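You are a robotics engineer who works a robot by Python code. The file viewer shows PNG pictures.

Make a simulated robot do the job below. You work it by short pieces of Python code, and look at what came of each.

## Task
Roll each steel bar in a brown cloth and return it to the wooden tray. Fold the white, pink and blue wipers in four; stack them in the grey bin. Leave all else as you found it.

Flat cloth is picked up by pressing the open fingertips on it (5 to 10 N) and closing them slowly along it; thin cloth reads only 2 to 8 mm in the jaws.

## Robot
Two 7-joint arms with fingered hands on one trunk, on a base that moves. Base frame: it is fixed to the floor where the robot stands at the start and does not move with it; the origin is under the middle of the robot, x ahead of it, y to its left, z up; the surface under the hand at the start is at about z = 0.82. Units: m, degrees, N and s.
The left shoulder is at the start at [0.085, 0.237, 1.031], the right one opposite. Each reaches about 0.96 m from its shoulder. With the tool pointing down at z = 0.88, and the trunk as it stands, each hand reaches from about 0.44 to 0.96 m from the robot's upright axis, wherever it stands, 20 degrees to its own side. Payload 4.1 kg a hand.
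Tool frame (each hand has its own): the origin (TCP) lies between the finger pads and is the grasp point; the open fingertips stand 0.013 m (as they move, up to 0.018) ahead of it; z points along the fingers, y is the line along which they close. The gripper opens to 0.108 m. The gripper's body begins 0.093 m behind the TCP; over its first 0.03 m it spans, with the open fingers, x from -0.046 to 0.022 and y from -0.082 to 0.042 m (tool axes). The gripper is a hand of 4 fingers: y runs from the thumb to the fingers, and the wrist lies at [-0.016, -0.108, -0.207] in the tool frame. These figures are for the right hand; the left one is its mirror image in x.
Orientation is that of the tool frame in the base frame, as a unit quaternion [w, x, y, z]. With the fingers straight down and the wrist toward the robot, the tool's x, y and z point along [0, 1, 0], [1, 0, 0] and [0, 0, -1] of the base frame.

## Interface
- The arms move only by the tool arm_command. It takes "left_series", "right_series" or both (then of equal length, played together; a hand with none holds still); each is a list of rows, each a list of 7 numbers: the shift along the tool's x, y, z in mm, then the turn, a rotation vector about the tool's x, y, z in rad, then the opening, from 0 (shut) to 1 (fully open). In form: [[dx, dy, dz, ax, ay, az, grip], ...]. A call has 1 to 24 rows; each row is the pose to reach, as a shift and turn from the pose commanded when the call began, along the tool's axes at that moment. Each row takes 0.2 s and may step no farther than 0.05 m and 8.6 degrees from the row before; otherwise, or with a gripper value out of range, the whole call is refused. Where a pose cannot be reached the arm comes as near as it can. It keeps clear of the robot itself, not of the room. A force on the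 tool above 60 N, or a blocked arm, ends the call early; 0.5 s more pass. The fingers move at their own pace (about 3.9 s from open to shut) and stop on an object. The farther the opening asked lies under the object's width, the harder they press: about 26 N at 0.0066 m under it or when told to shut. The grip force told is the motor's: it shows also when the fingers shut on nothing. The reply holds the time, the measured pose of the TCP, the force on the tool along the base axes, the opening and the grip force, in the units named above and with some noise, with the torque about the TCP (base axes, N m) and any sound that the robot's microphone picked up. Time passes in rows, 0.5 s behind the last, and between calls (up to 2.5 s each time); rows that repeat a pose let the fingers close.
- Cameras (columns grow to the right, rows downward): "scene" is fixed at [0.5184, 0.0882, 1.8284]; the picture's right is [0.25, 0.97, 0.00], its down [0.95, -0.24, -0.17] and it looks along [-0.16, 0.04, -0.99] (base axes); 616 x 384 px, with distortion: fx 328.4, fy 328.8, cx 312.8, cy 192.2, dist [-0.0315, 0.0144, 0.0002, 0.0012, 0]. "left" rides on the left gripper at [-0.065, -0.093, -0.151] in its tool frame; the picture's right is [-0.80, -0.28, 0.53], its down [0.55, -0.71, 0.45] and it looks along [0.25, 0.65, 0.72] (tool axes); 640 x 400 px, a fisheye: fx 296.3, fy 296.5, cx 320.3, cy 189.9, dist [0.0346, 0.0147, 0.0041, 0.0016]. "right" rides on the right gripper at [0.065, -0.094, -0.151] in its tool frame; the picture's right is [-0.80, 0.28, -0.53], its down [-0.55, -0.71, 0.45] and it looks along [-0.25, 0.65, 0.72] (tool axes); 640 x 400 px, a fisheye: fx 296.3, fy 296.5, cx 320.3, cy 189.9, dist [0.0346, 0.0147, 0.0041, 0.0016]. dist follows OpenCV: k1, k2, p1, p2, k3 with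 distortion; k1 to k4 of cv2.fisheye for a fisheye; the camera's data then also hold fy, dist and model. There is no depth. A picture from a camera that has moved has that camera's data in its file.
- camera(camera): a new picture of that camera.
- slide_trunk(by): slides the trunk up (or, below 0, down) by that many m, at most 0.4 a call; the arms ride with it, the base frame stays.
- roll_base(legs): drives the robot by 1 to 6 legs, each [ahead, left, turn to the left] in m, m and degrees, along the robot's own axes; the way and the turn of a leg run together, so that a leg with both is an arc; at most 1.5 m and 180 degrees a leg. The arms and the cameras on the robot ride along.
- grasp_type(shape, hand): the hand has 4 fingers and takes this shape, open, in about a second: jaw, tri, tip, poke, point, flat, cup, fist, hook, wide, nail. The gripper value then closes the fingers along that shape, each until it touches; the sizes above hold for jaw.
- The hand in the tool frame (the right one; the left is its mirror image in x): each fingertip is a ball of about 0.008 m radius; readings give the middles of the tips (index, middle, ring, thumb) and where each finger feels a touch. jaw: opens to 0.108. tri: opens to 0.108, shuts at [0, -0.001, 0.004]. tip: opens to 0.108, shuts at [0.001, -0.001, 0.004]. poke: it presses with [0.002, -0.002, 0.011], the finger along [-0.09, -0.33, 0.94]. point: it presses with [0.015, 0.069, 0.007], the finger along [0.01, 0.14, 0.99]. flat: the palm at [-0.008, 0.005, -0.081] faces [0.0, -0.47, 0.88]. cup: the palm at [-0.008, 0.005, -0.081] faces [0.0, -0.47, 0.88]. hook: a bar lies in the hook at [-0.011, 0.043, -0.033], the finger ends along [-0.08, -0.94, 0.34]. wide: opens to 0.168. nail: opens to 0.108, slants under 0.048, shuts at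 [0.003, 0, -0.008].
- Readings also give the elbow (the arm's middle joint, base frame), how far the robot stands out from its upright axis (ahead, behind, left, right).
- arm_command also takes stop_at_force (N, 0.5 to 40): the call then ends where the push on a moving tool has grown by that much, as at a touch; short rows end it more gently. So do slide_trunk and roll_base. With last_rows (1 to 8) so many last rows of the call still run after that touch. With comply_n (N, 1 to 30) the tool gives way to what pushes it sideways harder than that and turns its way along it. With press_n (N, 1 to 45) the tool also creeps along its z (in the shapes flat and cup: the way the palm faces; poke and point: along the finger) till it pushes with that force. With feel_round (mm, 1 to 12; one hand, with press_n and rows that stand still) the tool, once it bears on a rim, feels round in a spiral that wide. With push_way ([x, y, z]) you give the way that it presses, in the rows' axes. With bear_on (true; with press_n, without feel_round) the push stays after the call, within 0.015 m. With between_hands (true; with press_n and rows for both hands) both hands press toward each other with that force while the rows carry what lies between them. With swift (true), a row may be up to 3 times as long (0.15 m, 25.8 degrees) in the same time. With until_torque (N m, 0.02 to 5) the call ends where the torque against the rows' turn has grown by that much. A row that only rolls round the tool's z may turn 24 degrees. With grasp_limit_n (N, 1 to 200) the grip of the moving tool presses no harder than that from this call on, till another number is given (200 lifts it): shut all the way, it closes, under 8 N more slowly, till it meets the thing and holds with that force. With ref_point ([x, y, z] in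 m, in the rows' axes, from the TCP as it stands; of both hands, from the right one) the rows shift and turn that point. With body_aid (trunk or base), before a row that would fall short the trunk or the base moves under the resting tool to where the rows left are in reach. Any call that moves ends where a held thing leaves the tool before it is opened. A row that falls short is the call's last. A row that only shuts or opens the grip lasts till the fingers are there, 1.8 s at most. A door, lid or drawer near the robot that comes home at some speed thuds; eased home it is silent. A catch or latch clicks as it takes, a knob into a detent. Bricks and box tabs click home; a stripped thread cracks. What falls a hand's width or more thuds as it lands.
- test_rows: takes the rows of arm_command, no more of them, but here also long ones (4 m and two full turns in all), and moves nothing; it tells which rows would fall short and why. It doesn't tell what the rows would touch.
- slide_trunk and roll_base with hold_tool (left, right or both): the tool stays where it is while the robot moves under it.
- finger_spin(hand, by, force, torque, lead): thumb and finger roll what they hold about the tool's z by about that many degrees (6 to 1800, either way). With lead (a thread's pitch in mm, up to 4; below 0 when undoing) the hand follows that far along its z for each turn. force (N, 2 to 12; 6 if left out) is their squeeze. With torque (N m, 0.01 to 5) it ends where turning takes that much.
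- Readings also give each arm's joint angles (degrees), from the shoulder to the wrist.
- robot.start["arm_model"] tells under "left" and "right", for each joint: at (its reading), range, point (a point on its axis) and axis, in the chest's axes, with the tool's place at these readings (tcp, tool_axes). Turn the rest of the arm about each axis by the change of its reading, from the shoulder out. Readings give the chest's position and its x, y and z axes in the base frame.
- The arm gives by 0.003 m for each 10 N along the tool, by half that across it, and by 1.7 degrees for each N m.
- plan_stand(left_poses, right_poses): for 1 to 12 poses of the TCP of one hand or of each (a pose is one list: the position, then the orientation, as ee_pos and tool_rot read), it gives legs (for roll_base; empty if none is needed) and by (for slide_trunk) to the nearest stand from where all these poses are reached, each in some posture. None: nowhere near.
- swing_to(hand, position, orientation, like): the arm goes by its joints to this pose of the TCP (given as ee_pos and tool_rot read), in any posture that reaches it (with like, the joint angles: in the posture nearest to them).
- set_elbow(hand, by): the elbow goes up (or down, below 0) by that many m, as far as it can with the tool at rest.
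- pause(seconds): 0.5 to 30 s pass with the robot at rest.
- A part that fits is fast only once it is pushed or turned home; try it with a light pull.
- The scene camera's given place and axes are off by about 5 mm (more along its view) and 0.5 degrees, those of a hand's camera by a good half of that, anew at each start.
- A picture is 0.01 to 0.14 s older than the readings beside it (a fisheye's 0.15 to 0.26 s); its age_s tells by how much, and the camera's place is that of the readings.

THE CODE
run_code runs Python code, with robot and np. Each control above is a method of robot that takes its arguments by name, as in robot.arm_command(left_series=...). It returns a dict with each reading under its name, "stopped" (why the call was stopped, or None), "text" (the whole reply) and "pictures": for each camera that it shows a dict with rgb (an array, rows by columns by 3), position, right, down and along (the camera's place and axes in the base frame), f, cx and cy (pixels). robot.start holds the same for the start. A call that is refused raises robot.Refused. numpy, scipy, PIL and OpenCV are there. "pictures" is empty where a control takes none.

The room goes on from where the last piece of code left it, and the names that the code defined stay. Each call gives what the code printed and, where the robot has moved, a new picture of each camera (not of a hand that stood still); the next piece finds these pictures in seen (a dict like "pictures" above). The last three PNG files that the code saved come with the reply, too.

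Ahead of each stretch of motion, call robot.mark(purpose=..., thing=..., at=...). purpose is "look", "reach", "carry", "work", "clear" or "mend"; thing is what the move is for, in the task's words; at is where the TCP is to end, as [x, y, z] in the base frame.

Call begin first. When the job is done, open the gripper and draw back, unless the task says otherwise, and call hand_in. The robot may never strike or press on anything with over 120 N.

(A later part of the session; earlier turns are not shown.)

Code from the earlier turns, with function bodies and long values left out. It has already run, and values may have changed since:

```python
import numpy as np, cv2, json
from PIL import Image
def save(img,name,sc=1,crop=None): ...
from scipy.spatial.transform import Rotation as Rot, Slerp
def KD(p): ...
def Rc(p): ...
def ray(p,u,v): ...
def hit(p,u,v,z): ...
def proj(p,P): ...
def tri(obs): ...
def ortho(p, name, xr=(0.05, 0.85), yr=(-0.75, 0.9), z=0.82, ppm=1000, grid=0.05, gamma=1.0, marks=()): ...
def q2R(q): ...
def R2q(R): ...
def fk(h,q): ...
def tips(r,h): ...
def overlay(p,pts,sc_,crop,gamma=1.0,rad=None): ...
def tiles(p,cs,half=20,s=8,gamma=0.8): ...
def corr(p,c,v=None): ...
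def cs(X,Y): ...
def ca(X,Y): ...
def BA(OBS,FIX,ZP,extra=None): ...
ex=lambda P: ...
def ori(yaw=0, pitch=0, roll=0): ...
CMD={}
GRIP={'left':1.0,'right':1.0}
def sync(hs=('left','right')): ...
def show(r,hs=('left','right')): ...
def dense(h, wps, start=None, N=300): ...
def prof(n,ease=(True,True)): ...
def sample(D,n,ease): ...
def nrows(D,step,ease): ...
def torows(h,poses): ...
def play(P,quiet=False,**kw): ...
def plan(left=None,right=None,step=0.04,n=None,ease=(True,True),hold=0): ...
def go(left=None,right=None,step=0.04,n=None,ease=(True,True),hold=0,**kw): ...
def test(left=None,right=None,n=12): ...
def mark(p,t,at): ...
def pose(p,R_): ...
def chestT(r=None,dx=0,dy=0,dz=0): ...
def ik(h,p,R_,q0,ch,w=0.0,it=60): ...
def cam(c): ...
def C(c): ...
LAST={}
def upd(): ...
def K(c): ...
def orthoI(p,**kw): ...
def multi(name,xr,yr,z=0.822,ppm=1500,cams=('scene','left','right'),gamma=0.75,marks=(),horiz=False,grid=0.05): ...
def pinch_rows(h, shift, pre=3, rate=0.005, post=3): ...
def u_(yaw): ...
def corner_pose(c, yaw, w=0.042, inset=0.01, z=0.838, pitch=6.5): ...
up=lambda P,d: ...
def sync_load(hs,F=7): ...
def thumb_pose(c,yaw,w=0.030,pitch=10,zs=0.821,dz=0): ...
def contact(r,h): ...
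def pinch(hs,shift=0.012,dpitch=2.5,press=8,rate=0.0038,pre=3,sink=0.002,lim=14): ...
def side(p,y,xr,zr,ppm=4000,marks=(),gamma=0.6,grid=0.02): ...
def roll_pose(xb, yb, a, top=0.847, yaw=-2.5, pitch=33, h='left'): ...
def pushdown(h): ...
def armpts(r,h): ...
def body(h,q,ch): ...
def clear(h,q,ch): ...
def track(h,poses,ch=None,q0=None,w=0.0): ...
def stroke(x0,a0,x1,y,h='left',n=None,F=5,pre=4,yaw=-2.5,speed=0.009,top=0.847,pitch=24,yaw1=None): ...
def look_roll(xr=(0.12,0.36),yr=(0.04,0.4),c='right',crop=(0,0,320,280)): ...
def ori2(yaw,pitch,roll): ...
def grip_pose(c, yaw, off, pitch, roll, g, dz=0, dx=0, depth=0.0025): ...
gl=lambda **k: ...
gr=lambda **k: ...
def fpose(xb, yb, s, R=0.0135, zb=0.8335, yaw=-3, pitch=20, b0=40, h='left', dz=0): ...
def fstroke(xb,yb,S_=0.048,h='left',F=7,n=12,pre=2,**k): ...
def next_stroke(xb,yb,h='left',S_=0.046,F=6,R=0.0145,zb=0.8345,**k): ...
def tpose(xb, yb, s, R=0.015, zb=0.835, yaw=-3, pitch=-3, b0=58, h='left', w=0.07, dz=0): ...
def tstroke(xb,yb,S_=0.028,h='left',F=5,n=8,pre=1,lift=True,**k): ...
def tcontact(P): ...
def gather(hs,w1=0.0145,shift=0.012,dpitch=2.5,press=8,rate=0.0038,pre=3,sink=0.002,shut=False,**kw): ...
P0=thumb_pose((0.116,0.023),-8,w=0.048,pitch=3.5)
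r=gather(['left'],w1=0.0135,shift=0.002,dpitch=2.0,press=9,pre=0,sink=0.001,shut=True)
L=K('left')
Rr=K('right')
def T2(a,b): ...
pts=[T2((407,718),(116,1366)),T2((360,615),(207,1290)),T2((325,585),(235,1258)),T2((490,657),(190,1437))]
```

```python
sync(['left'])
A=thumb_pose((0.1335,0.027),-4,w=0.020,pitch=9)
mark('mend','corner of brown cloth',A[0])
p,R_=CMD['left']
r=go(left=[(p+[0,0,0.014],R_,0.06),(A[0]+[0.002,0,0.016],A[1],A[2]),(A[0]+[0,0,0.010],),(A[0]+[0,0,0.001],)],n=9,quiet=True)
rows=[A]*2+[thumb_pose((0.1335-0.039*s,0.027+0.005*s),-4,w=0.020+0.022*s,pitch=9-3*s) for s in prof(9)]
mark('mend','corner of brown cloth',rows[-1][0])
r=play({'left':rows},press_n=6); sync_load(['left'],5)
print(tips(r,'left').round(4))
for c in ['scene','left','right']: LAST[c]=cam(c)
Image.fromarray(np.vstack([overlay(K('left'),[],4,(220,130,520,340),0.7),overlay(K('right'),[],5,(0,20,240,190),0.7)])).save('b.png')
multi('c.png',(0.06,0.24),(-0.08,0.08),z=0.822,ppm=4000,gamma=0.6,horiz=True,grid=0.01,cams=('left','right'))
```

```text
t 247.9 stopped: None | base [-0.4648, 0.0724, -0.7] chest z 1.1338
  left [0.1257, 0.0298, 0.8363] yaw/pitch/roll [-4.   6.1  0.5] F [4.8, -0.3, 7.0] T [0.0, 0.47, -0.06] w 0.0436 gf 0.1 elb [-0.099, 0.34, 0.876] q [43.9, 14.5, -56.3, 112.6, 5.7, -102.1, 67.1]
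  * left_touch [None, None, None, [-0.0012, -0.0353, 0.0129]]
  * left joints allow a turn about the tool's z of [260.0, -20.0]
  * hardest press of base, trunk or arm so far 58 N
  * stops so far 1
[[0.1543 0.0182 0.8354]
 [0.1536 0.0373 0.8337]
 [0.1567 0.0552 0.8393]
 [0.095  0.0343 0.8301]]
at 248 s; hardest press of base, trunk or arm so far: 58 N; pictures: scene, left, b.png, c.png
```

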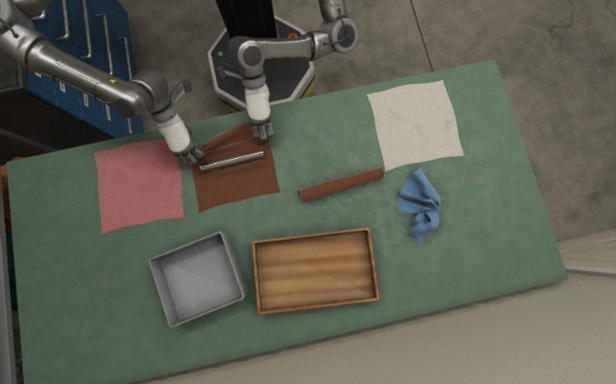

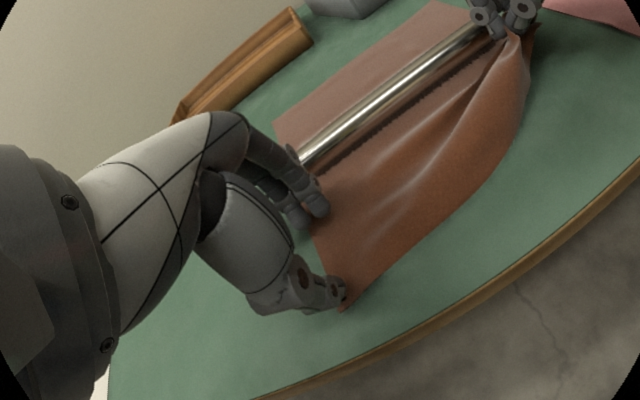

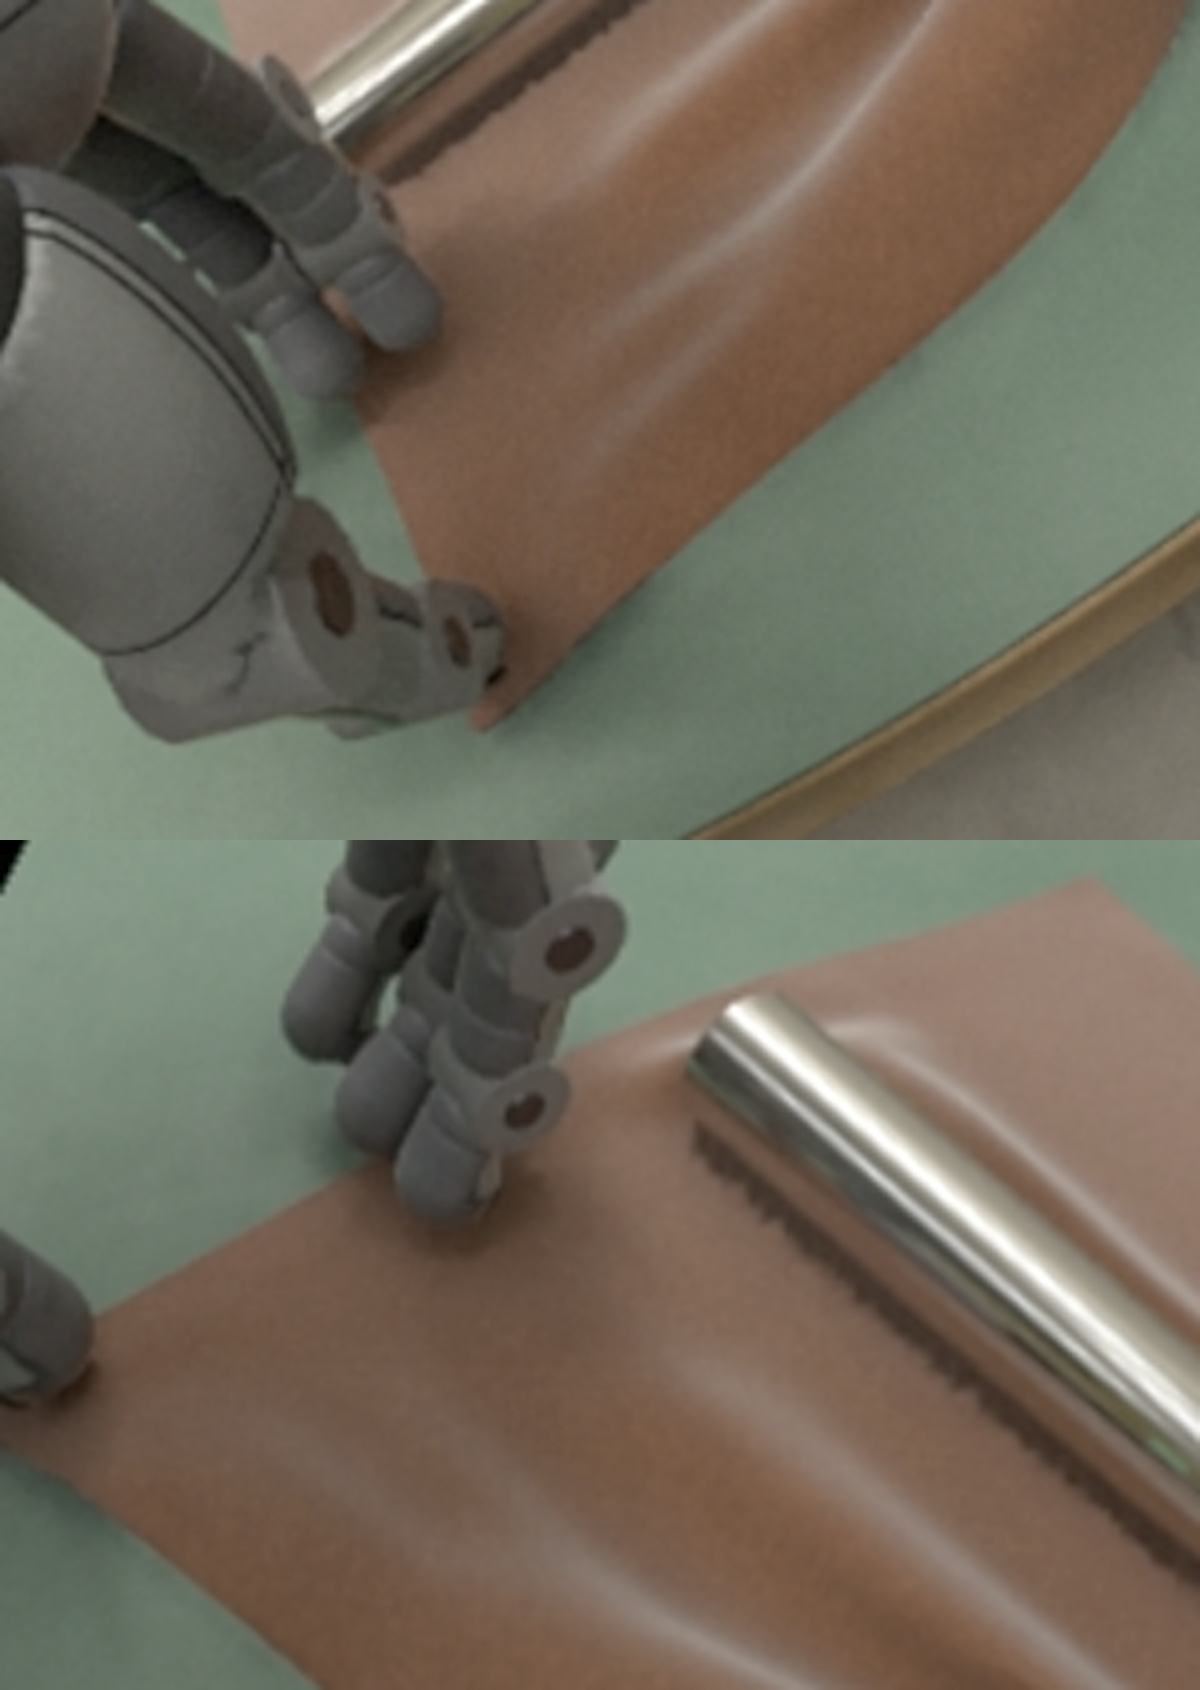

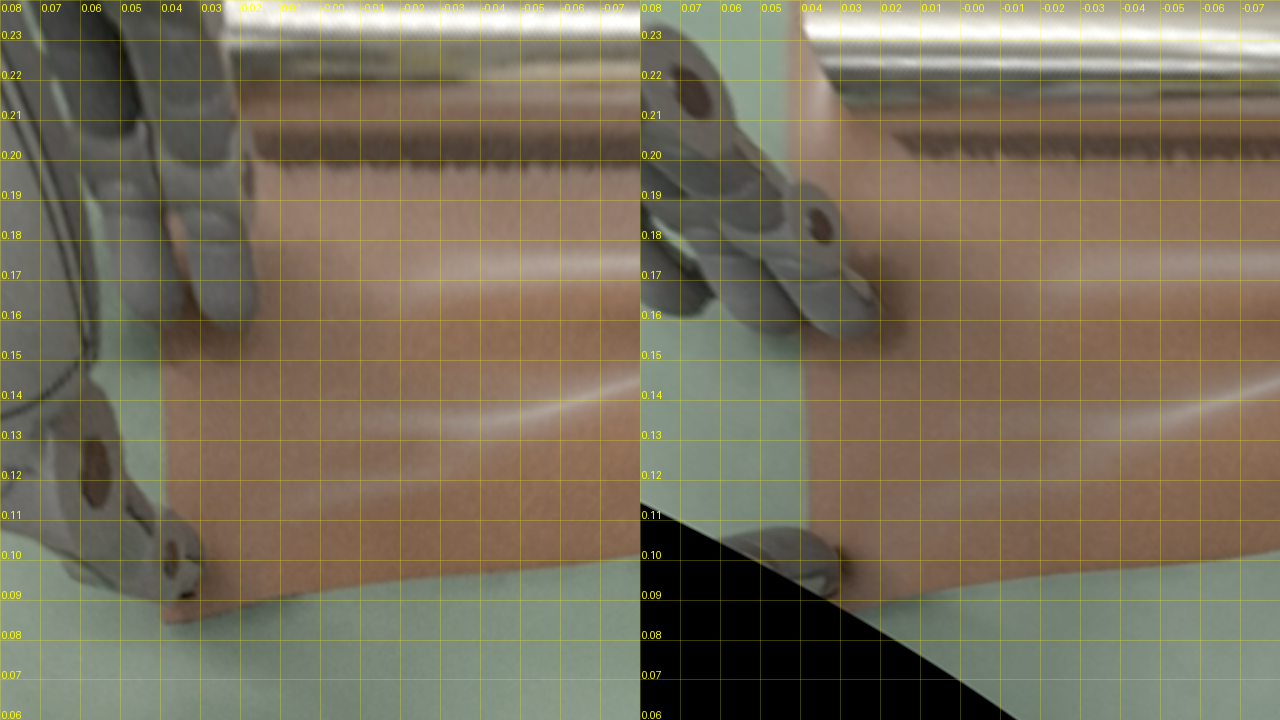

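```python
sync(['left'])
P0=thumb_pose((0.080,0.019),-2,w=0.045,pitch=1.7,zs=0.820)
mark('mend','corner of brown cloth',P0[0])
p,R_=CMD['left']
r=go(left=[(p+[-0.001,-0.001,0.010],R_,P0[2]),(P0[0]+[0,0,0.011],P0[1]),(P0[0]+[0,0,0.001],)],n=7,quiet=True)
mark('work','corner of brown cloth',P0[0]+[0.014,0,0])
r=gather(['left'],w1=0.017,shift=0.014,dpitch=2.3,press=9,pre=3,sink=0.001)
for c in ['scene','left','right']: LAST[c]=cam(c)
Image.fromarray(np.vstack([overlay(K('left'),[],4,(220,130,520,340),0.7),overlay(K('right'),[],5,(0,20,240,190),0.7)])).save('b.png')
```

```text
t 252.6 stopped: None | base [-0.4648, 0.0724, -0.7] chest z 1.134
  left [0.1261, 0.0172, 0.8303] yaw/pitch/roll [-2.   3.7 -0.3] F [2.1, 1.7, 6.5] T [-0.52, 0.33, -0.24] w 0.0163 gf 3.8 elb [-0.089, 0.333, 0.886] q [46.2, 14.0, -57.8, 110.2, 9.1, -102.7, 71.7]
  * left_touch [None, None, None, [-0.0061, -0.0071, 0.0094]]
  * left joints allow a turn about the tool's z of [250.0, -30.0]
  * hardest press of base, trunk or arm so far 58 N
  * stops so far 1
left [[-0.0084, 0.0098, 0.0025], [0.0102, 0.0134, 0.0022], [0.0272, 0.0116, 0.0002], [-0.0016, -0.0049, 0.0]] tips z [0.8285 0.8289 0.8307 0.83  ]
at 253 s; hardest press of base, trunk or arm so far: 58 N; pictures: scene, left, b.png
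```

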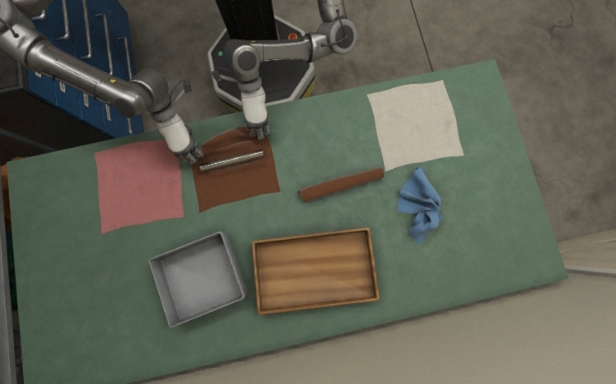

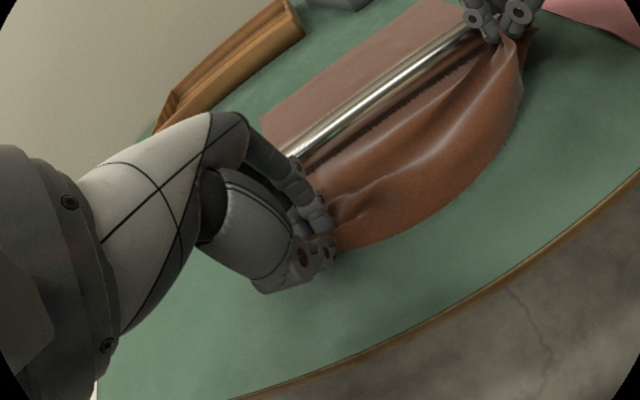

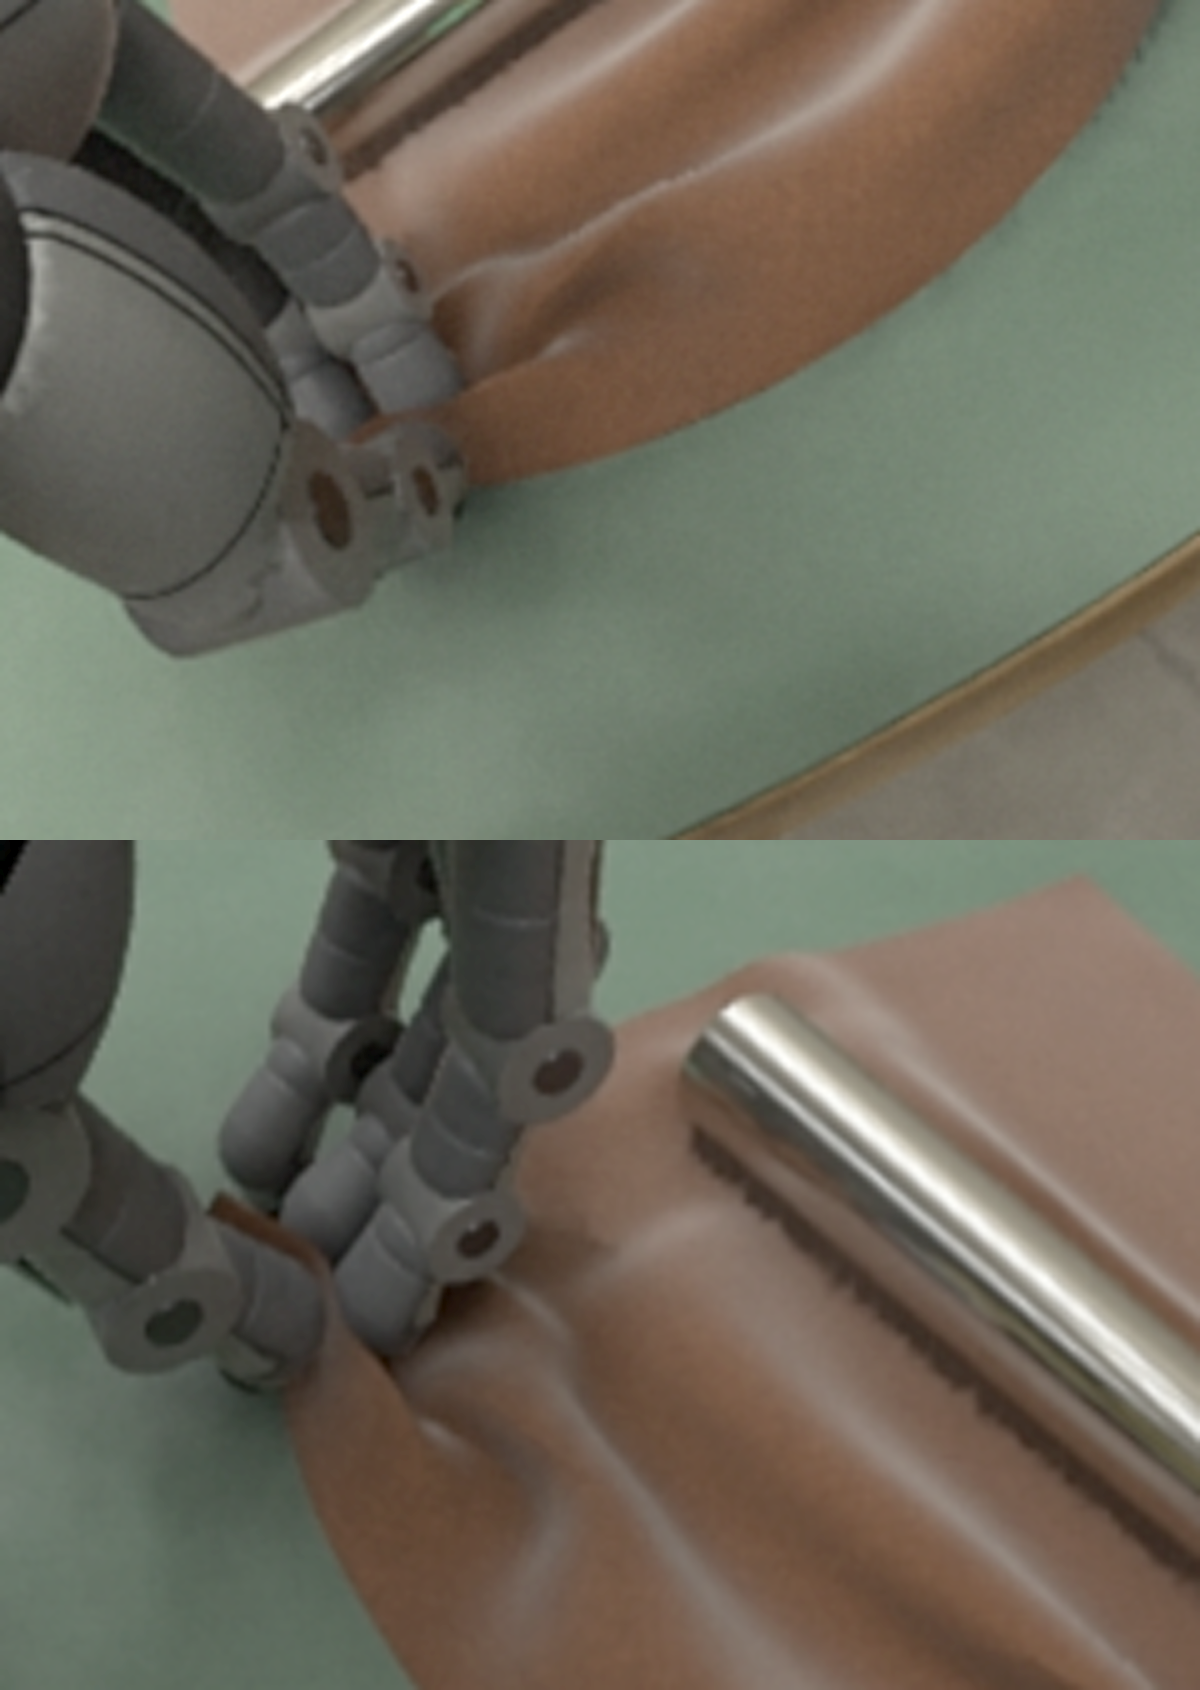

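```python
r=gather(['left'],w1=0.017,shift=0.001,dpitch=1.0,press=7,pre=0,sink=0.0,shut=True,grasp_limit_n=14)
for c in ['scene','left','right']: LAST[c]=cam(c)
Image.fromarray(np.vstack([overlay(K('left'),[],4,(220,130,520,340),0.7),overlay(K('right'),[],5,(0,20,240,190),0.7)])).save('b.png')
```

```text
t 254.2 stopped: None | base [-0.4648, 0.0724, -0.7] chest z 1.1341
  left [0.1268, 0.0175, 0.8309] yaw/pitch/roll [-2.   5.2 -0.2] F [-0.3, 2.7, 7.7] T [-0.49, 0.09, -0.22] w 0.0085 gf 14.1 elb [-0.09, 0.335, 0.886] q [46.0, 14.3, -58.6, 110.5, 7.5, -102.1, 72.0]
  * left_mean force [-0.62, 2.68, 7.96]
  * left_touch [None, None, None, [-0.006, -0.0054, 0.0107]]
  * right_mean force [-0.17, -0.05, -0.61]
  * left joints allow a turn about the tool's z of [250.0, -20.0]
  * hardest press of base, trunk or arm so far 58 N
  * stops so far 1
left [[-0.009, 0.0112, 0.0034], [0.0105, 0.0093, 0.0017], [0.0261, 0.0074, -0.0003], [-0.0024, -0.0015, 0.0006]] tips z [0.8286 0.83   0.8318 0.8302]
at 255 s; hardest press of base, trunk or arm so far: 58 N; pictures: scene, left, b.png
```

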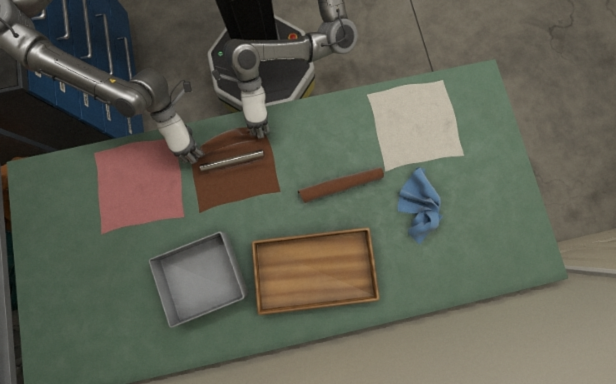

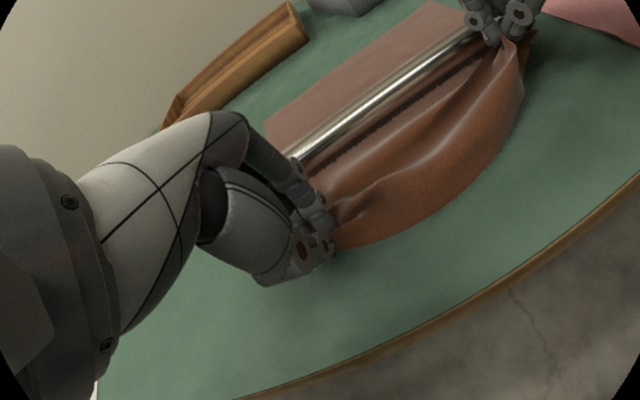

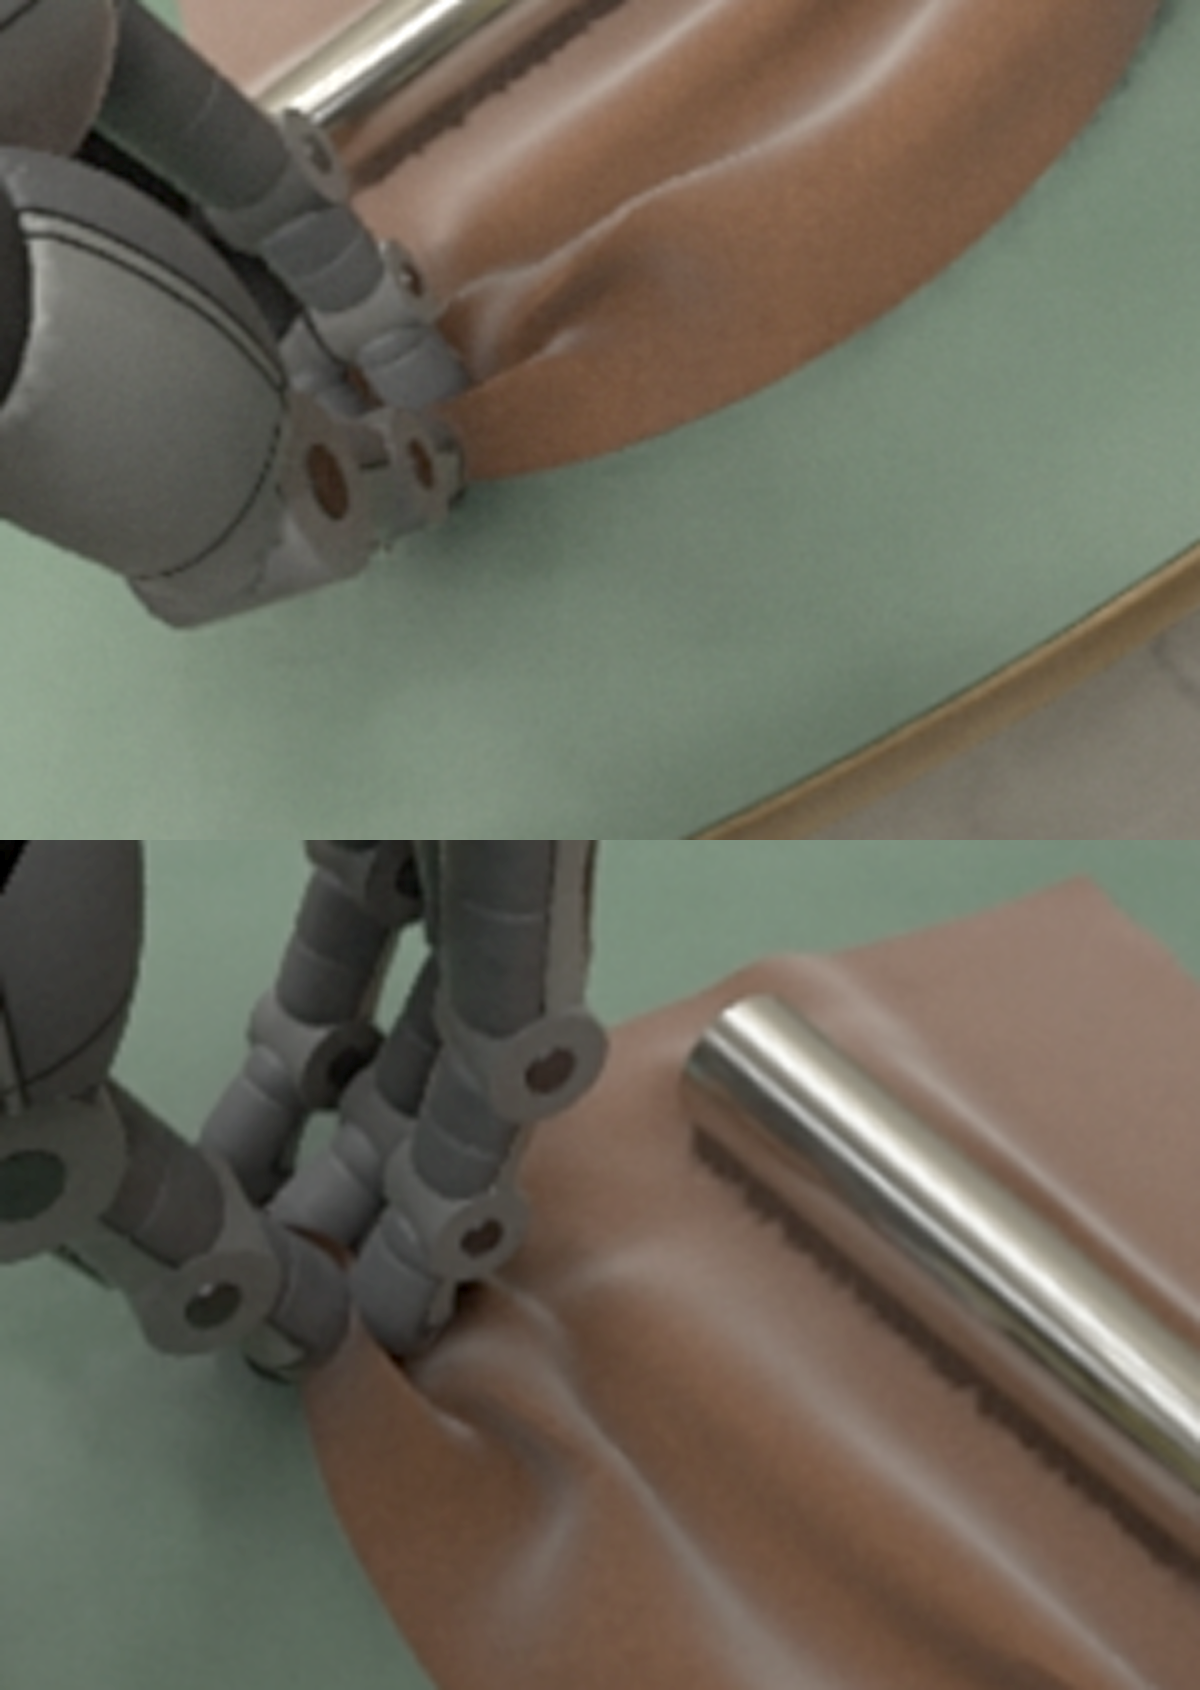

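```python
sync(['right']); pr,Rr_=CMD['right']
Lp=[(np.array([0.134,0.018,0.850]),ori(-2,4),0.0),(np.array([0.160,0.019,0.876]),ori(-2,1),0.0),(np.array([0.205,0.021,0.890]),ori(-2,-6),0.0),(np.array([0.252,0.022,0.879]),ori(-2,-14),0.0),(np.array([0.283,0.022,0.850]),ori(-2,-20),0.0)]
Rp=[(np.array([0.177,-0.180,0.866]),ori(6,0),0.0),(np.array([0.209,-0.181,0.873]),ori(4,-8),0.0),(np.array([0.243,-0.181,0.866]),ori(3,-15),0.0),(np.array([0.270,-0.181,0.849]),ori(2,-20),0.0)]
PL=plan(left=Lp,n=19)['left']; PR=[(pr,Rr_,0.0)]*4+plan(right=Rp,n=15)['right']
mark('work','brown cloth over the steel bar',Lp[-1][0])
r=play({'left':PL,'right':PR})
for c in ['scene','left','right']: LAST[c]=cam(c)
Image.fromarray(np.vstack([overlay(K('left'),[],2,(0,0,640,400),0.7),overlay(K('right'),[],2,(0,0,640,400),0.7)])).save('b.png')
```

```text
t 260.1 stopped: None | base [-0.4648, 0.0724, -0.7] chest z 1.1338
  left [0.2838, 0.0224, 0.8479] yaw/pitch/roll [ -2.  -20.2  -0. ] F [2.7, 4.6, -0.5] T [-0.8, 0.5, -0.03] w 0.0058 gf 13.9 elb [-0.009, 0.26, 1.027] q [71.0, 9.5, -49.5, 60.5, 46.0, -89.5, 52.7]
  right [0.2704, -0.1806, 0.8489] yaw/pitch/roll [  2.1 -19.8  -0.1] F [-0.6, -1.0, -1.6] T [0.09, -0.15, 0.0] w 0.0044 gf 25.8 elb [-0.047, -0.364, 1.144] q [78.1, 50.7, -79.9, 61.3, -92.4, 64.6, -154.9]
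  * left joints allow a turn about the tool's z of [60.0, -30.0]
  * right joints allow a turn about the tool's z of [90.0, -10.0]
  * hardest press of base, trunk or arm so far 58 N
  * stops so far 1
at 262 s; hardest press of base, trunk or arm so far: 58 N; pictures: scene, right, left, b.png
```

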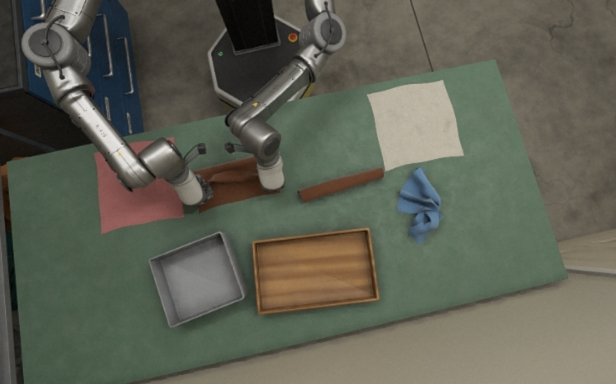

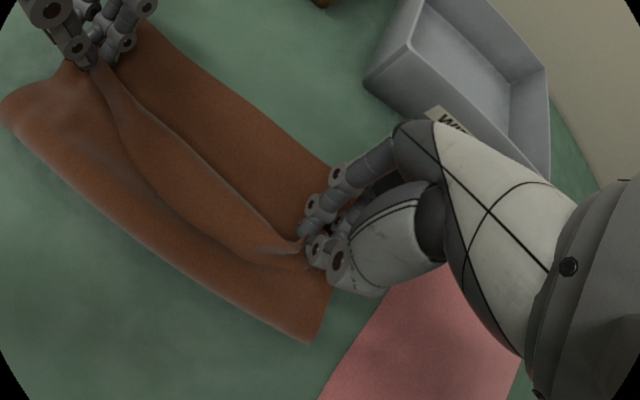

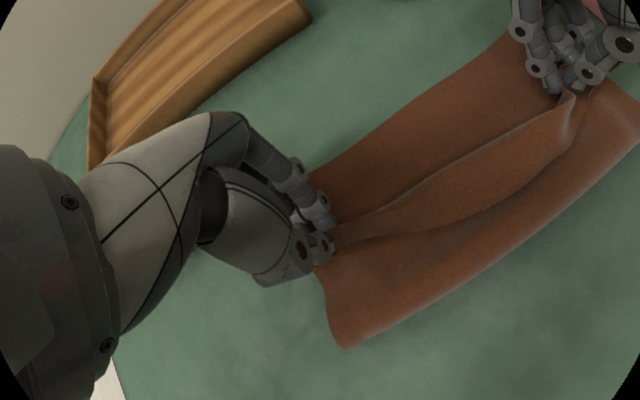

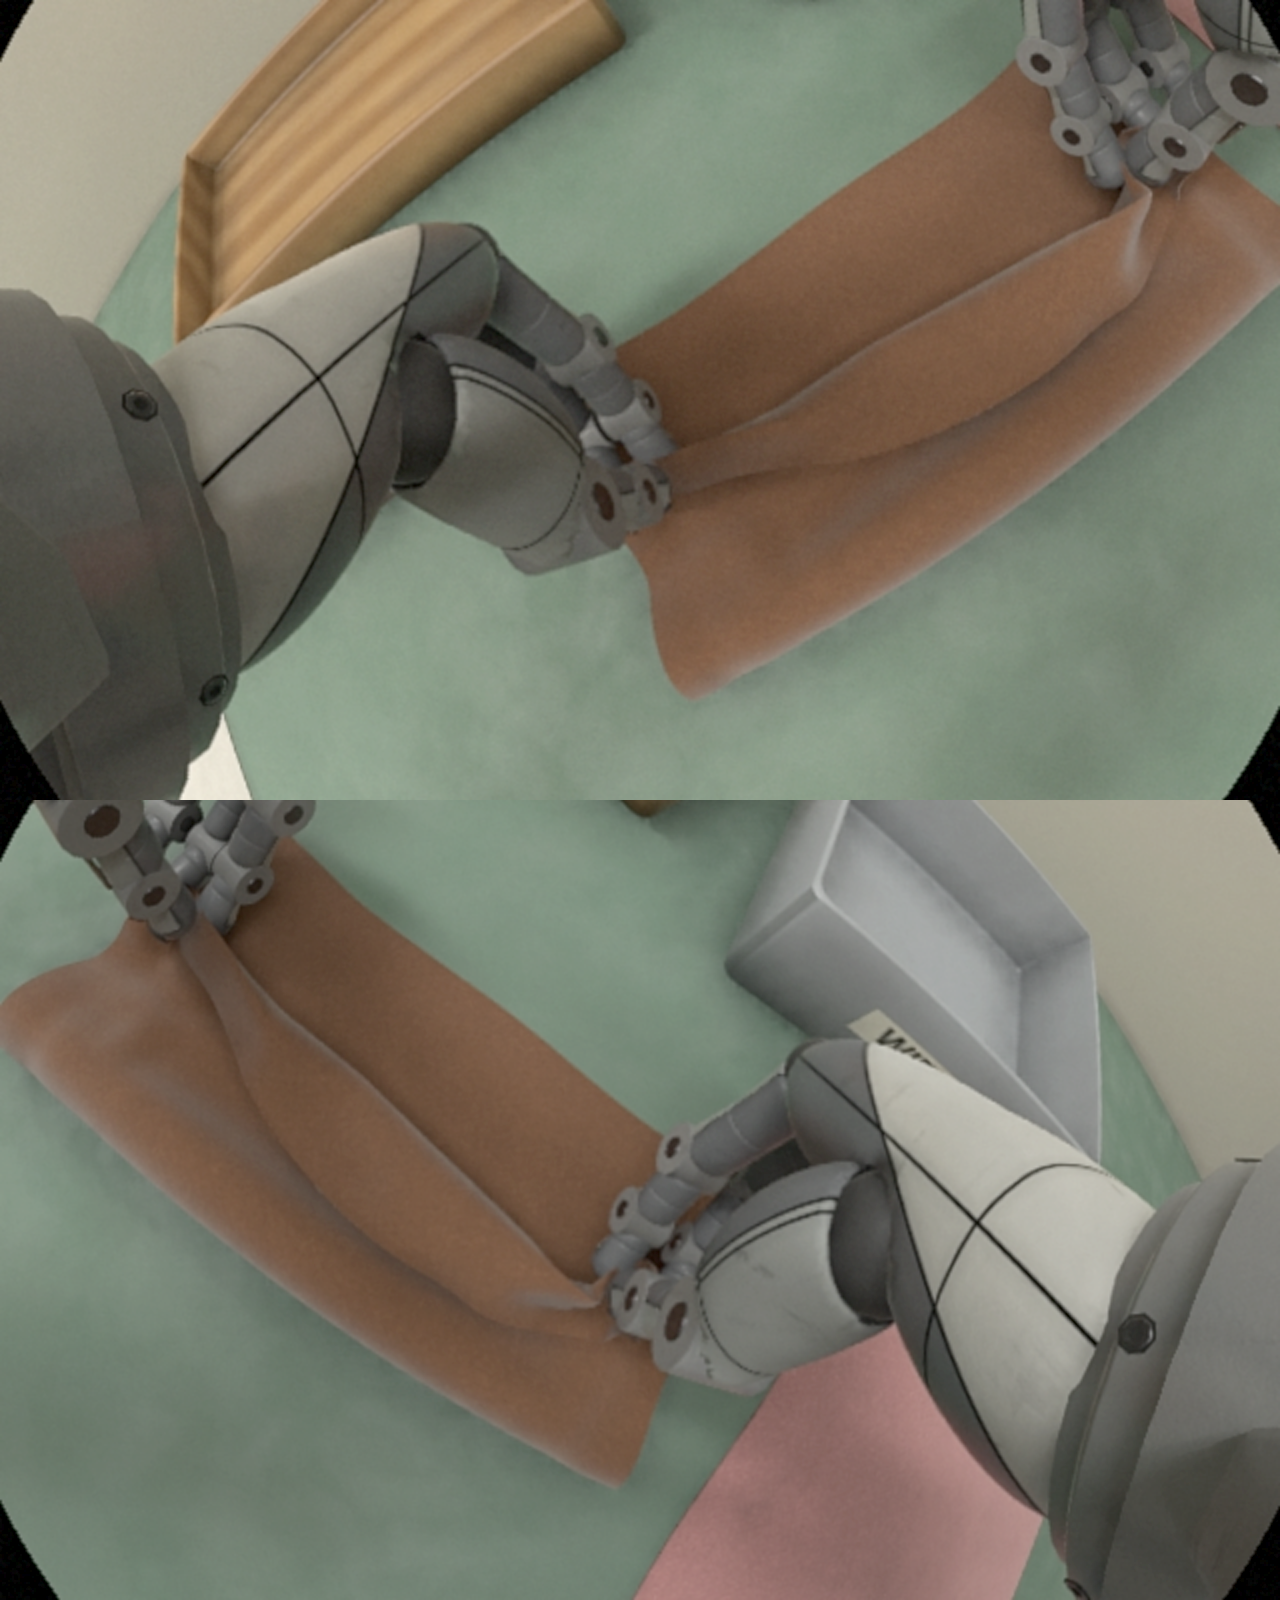

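```python
pl,Rl=CMD['left'];pr,Rr_=CMD['right']
Lp=[(pl+[0.004,0,-0.006],Rl,0.10),(pl+[0.013,0,-0.005],Rl,0.26),(pl+[0.018,0.002,0.012],ori(-2,-17),0.34),(pl+[0.008,0.002,0.040],ori(-2,-10),0.45)]
Rp=[(pr+[0.004,0,-0.006],Rr_,0.10),(pr+[0.013,0,-0.005],Rr_,0.26),(pr+[0.018,-0.002,0.012],ori(2,-17),0.34),(pr+[0.008,-0.002,0.040],ori(2,-10),0.45)]
mark('clear','brown cloth',Lp[-1][0])
P={'left':[],'right':[]}
for h,W in(('left',Lp),('right',Rp)):
    prev=(CMD[h][0],CMD[h][1],0.0)
    for w_,k in zip(W,(3,3,2,3)):
        sl=Slerp([0,1],Rot.from_matrix([prev[1],w_[1]]))
        for s in np.arange(1,k+1)/k:
            g=prev[2]+(w_[2]-prev[2])*s
            P[h].append((prev[0]+(w_[0]-prev[0])*s,sl(s).as_matrix(),max(g,0.125)))
        prev=w_
r=play(P)
for c in ['scene','left','right']: LAST[c]=cam(c)
Image.fromarray(np.vstack([overlay(K('left'),[],2,(0,0,640,400),0.7),overlay(K('right'),[],2,(0,0,640,400),0.7)])).save('b.png')
multi('c.png',(0.17,0.39),(-0.25,0.09),z=0.835,ppm=2600,gamma=0.55,horiz=False,grid=0.02)
```

```text
t 265.7 stopped: None | base [-0.4648, 0.0724, -0.7] chest z 1.1338
  left [0.2922, 0.0245, 0.8881] yaw/pitch/roll [ -2.  -10.3   0.1] F [1.4, 1.4, 0.3] T [-0.37, 0.26, -0.08] w 0.0458 gf 0.1 elb [-0.008, 0.284, 1.024] q [69.6, 12.8, -49.5, 71.3, 38.8, -89.9, 57.4]
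  right [0.2779, -0.1816, 0.8892] yaw/pitch/roll [ 2.1 -9.8 -0.1] F [-1.6, -0.4, 0.0] T [0.05, -0.16, -0.02] w 0.0458 gf 0.1 elb [-0.065, -0.39, 1.17] q [80.2, 56.4, -79.4, 71.4, -98.6, 59.0, -147.1]
  * left joints allow a turn about the tool's z of [80.0, -40.0]
  * right joints allow a turn about the tool's z of [110.0, -10.0]
  * hardest press of base, trunk or arm so far 58 N
  * stops so far 1
at 266 s; hardest press of base, trunk or arm so far: 58 N; pictures: scene, right, left, b.png, c.png
```

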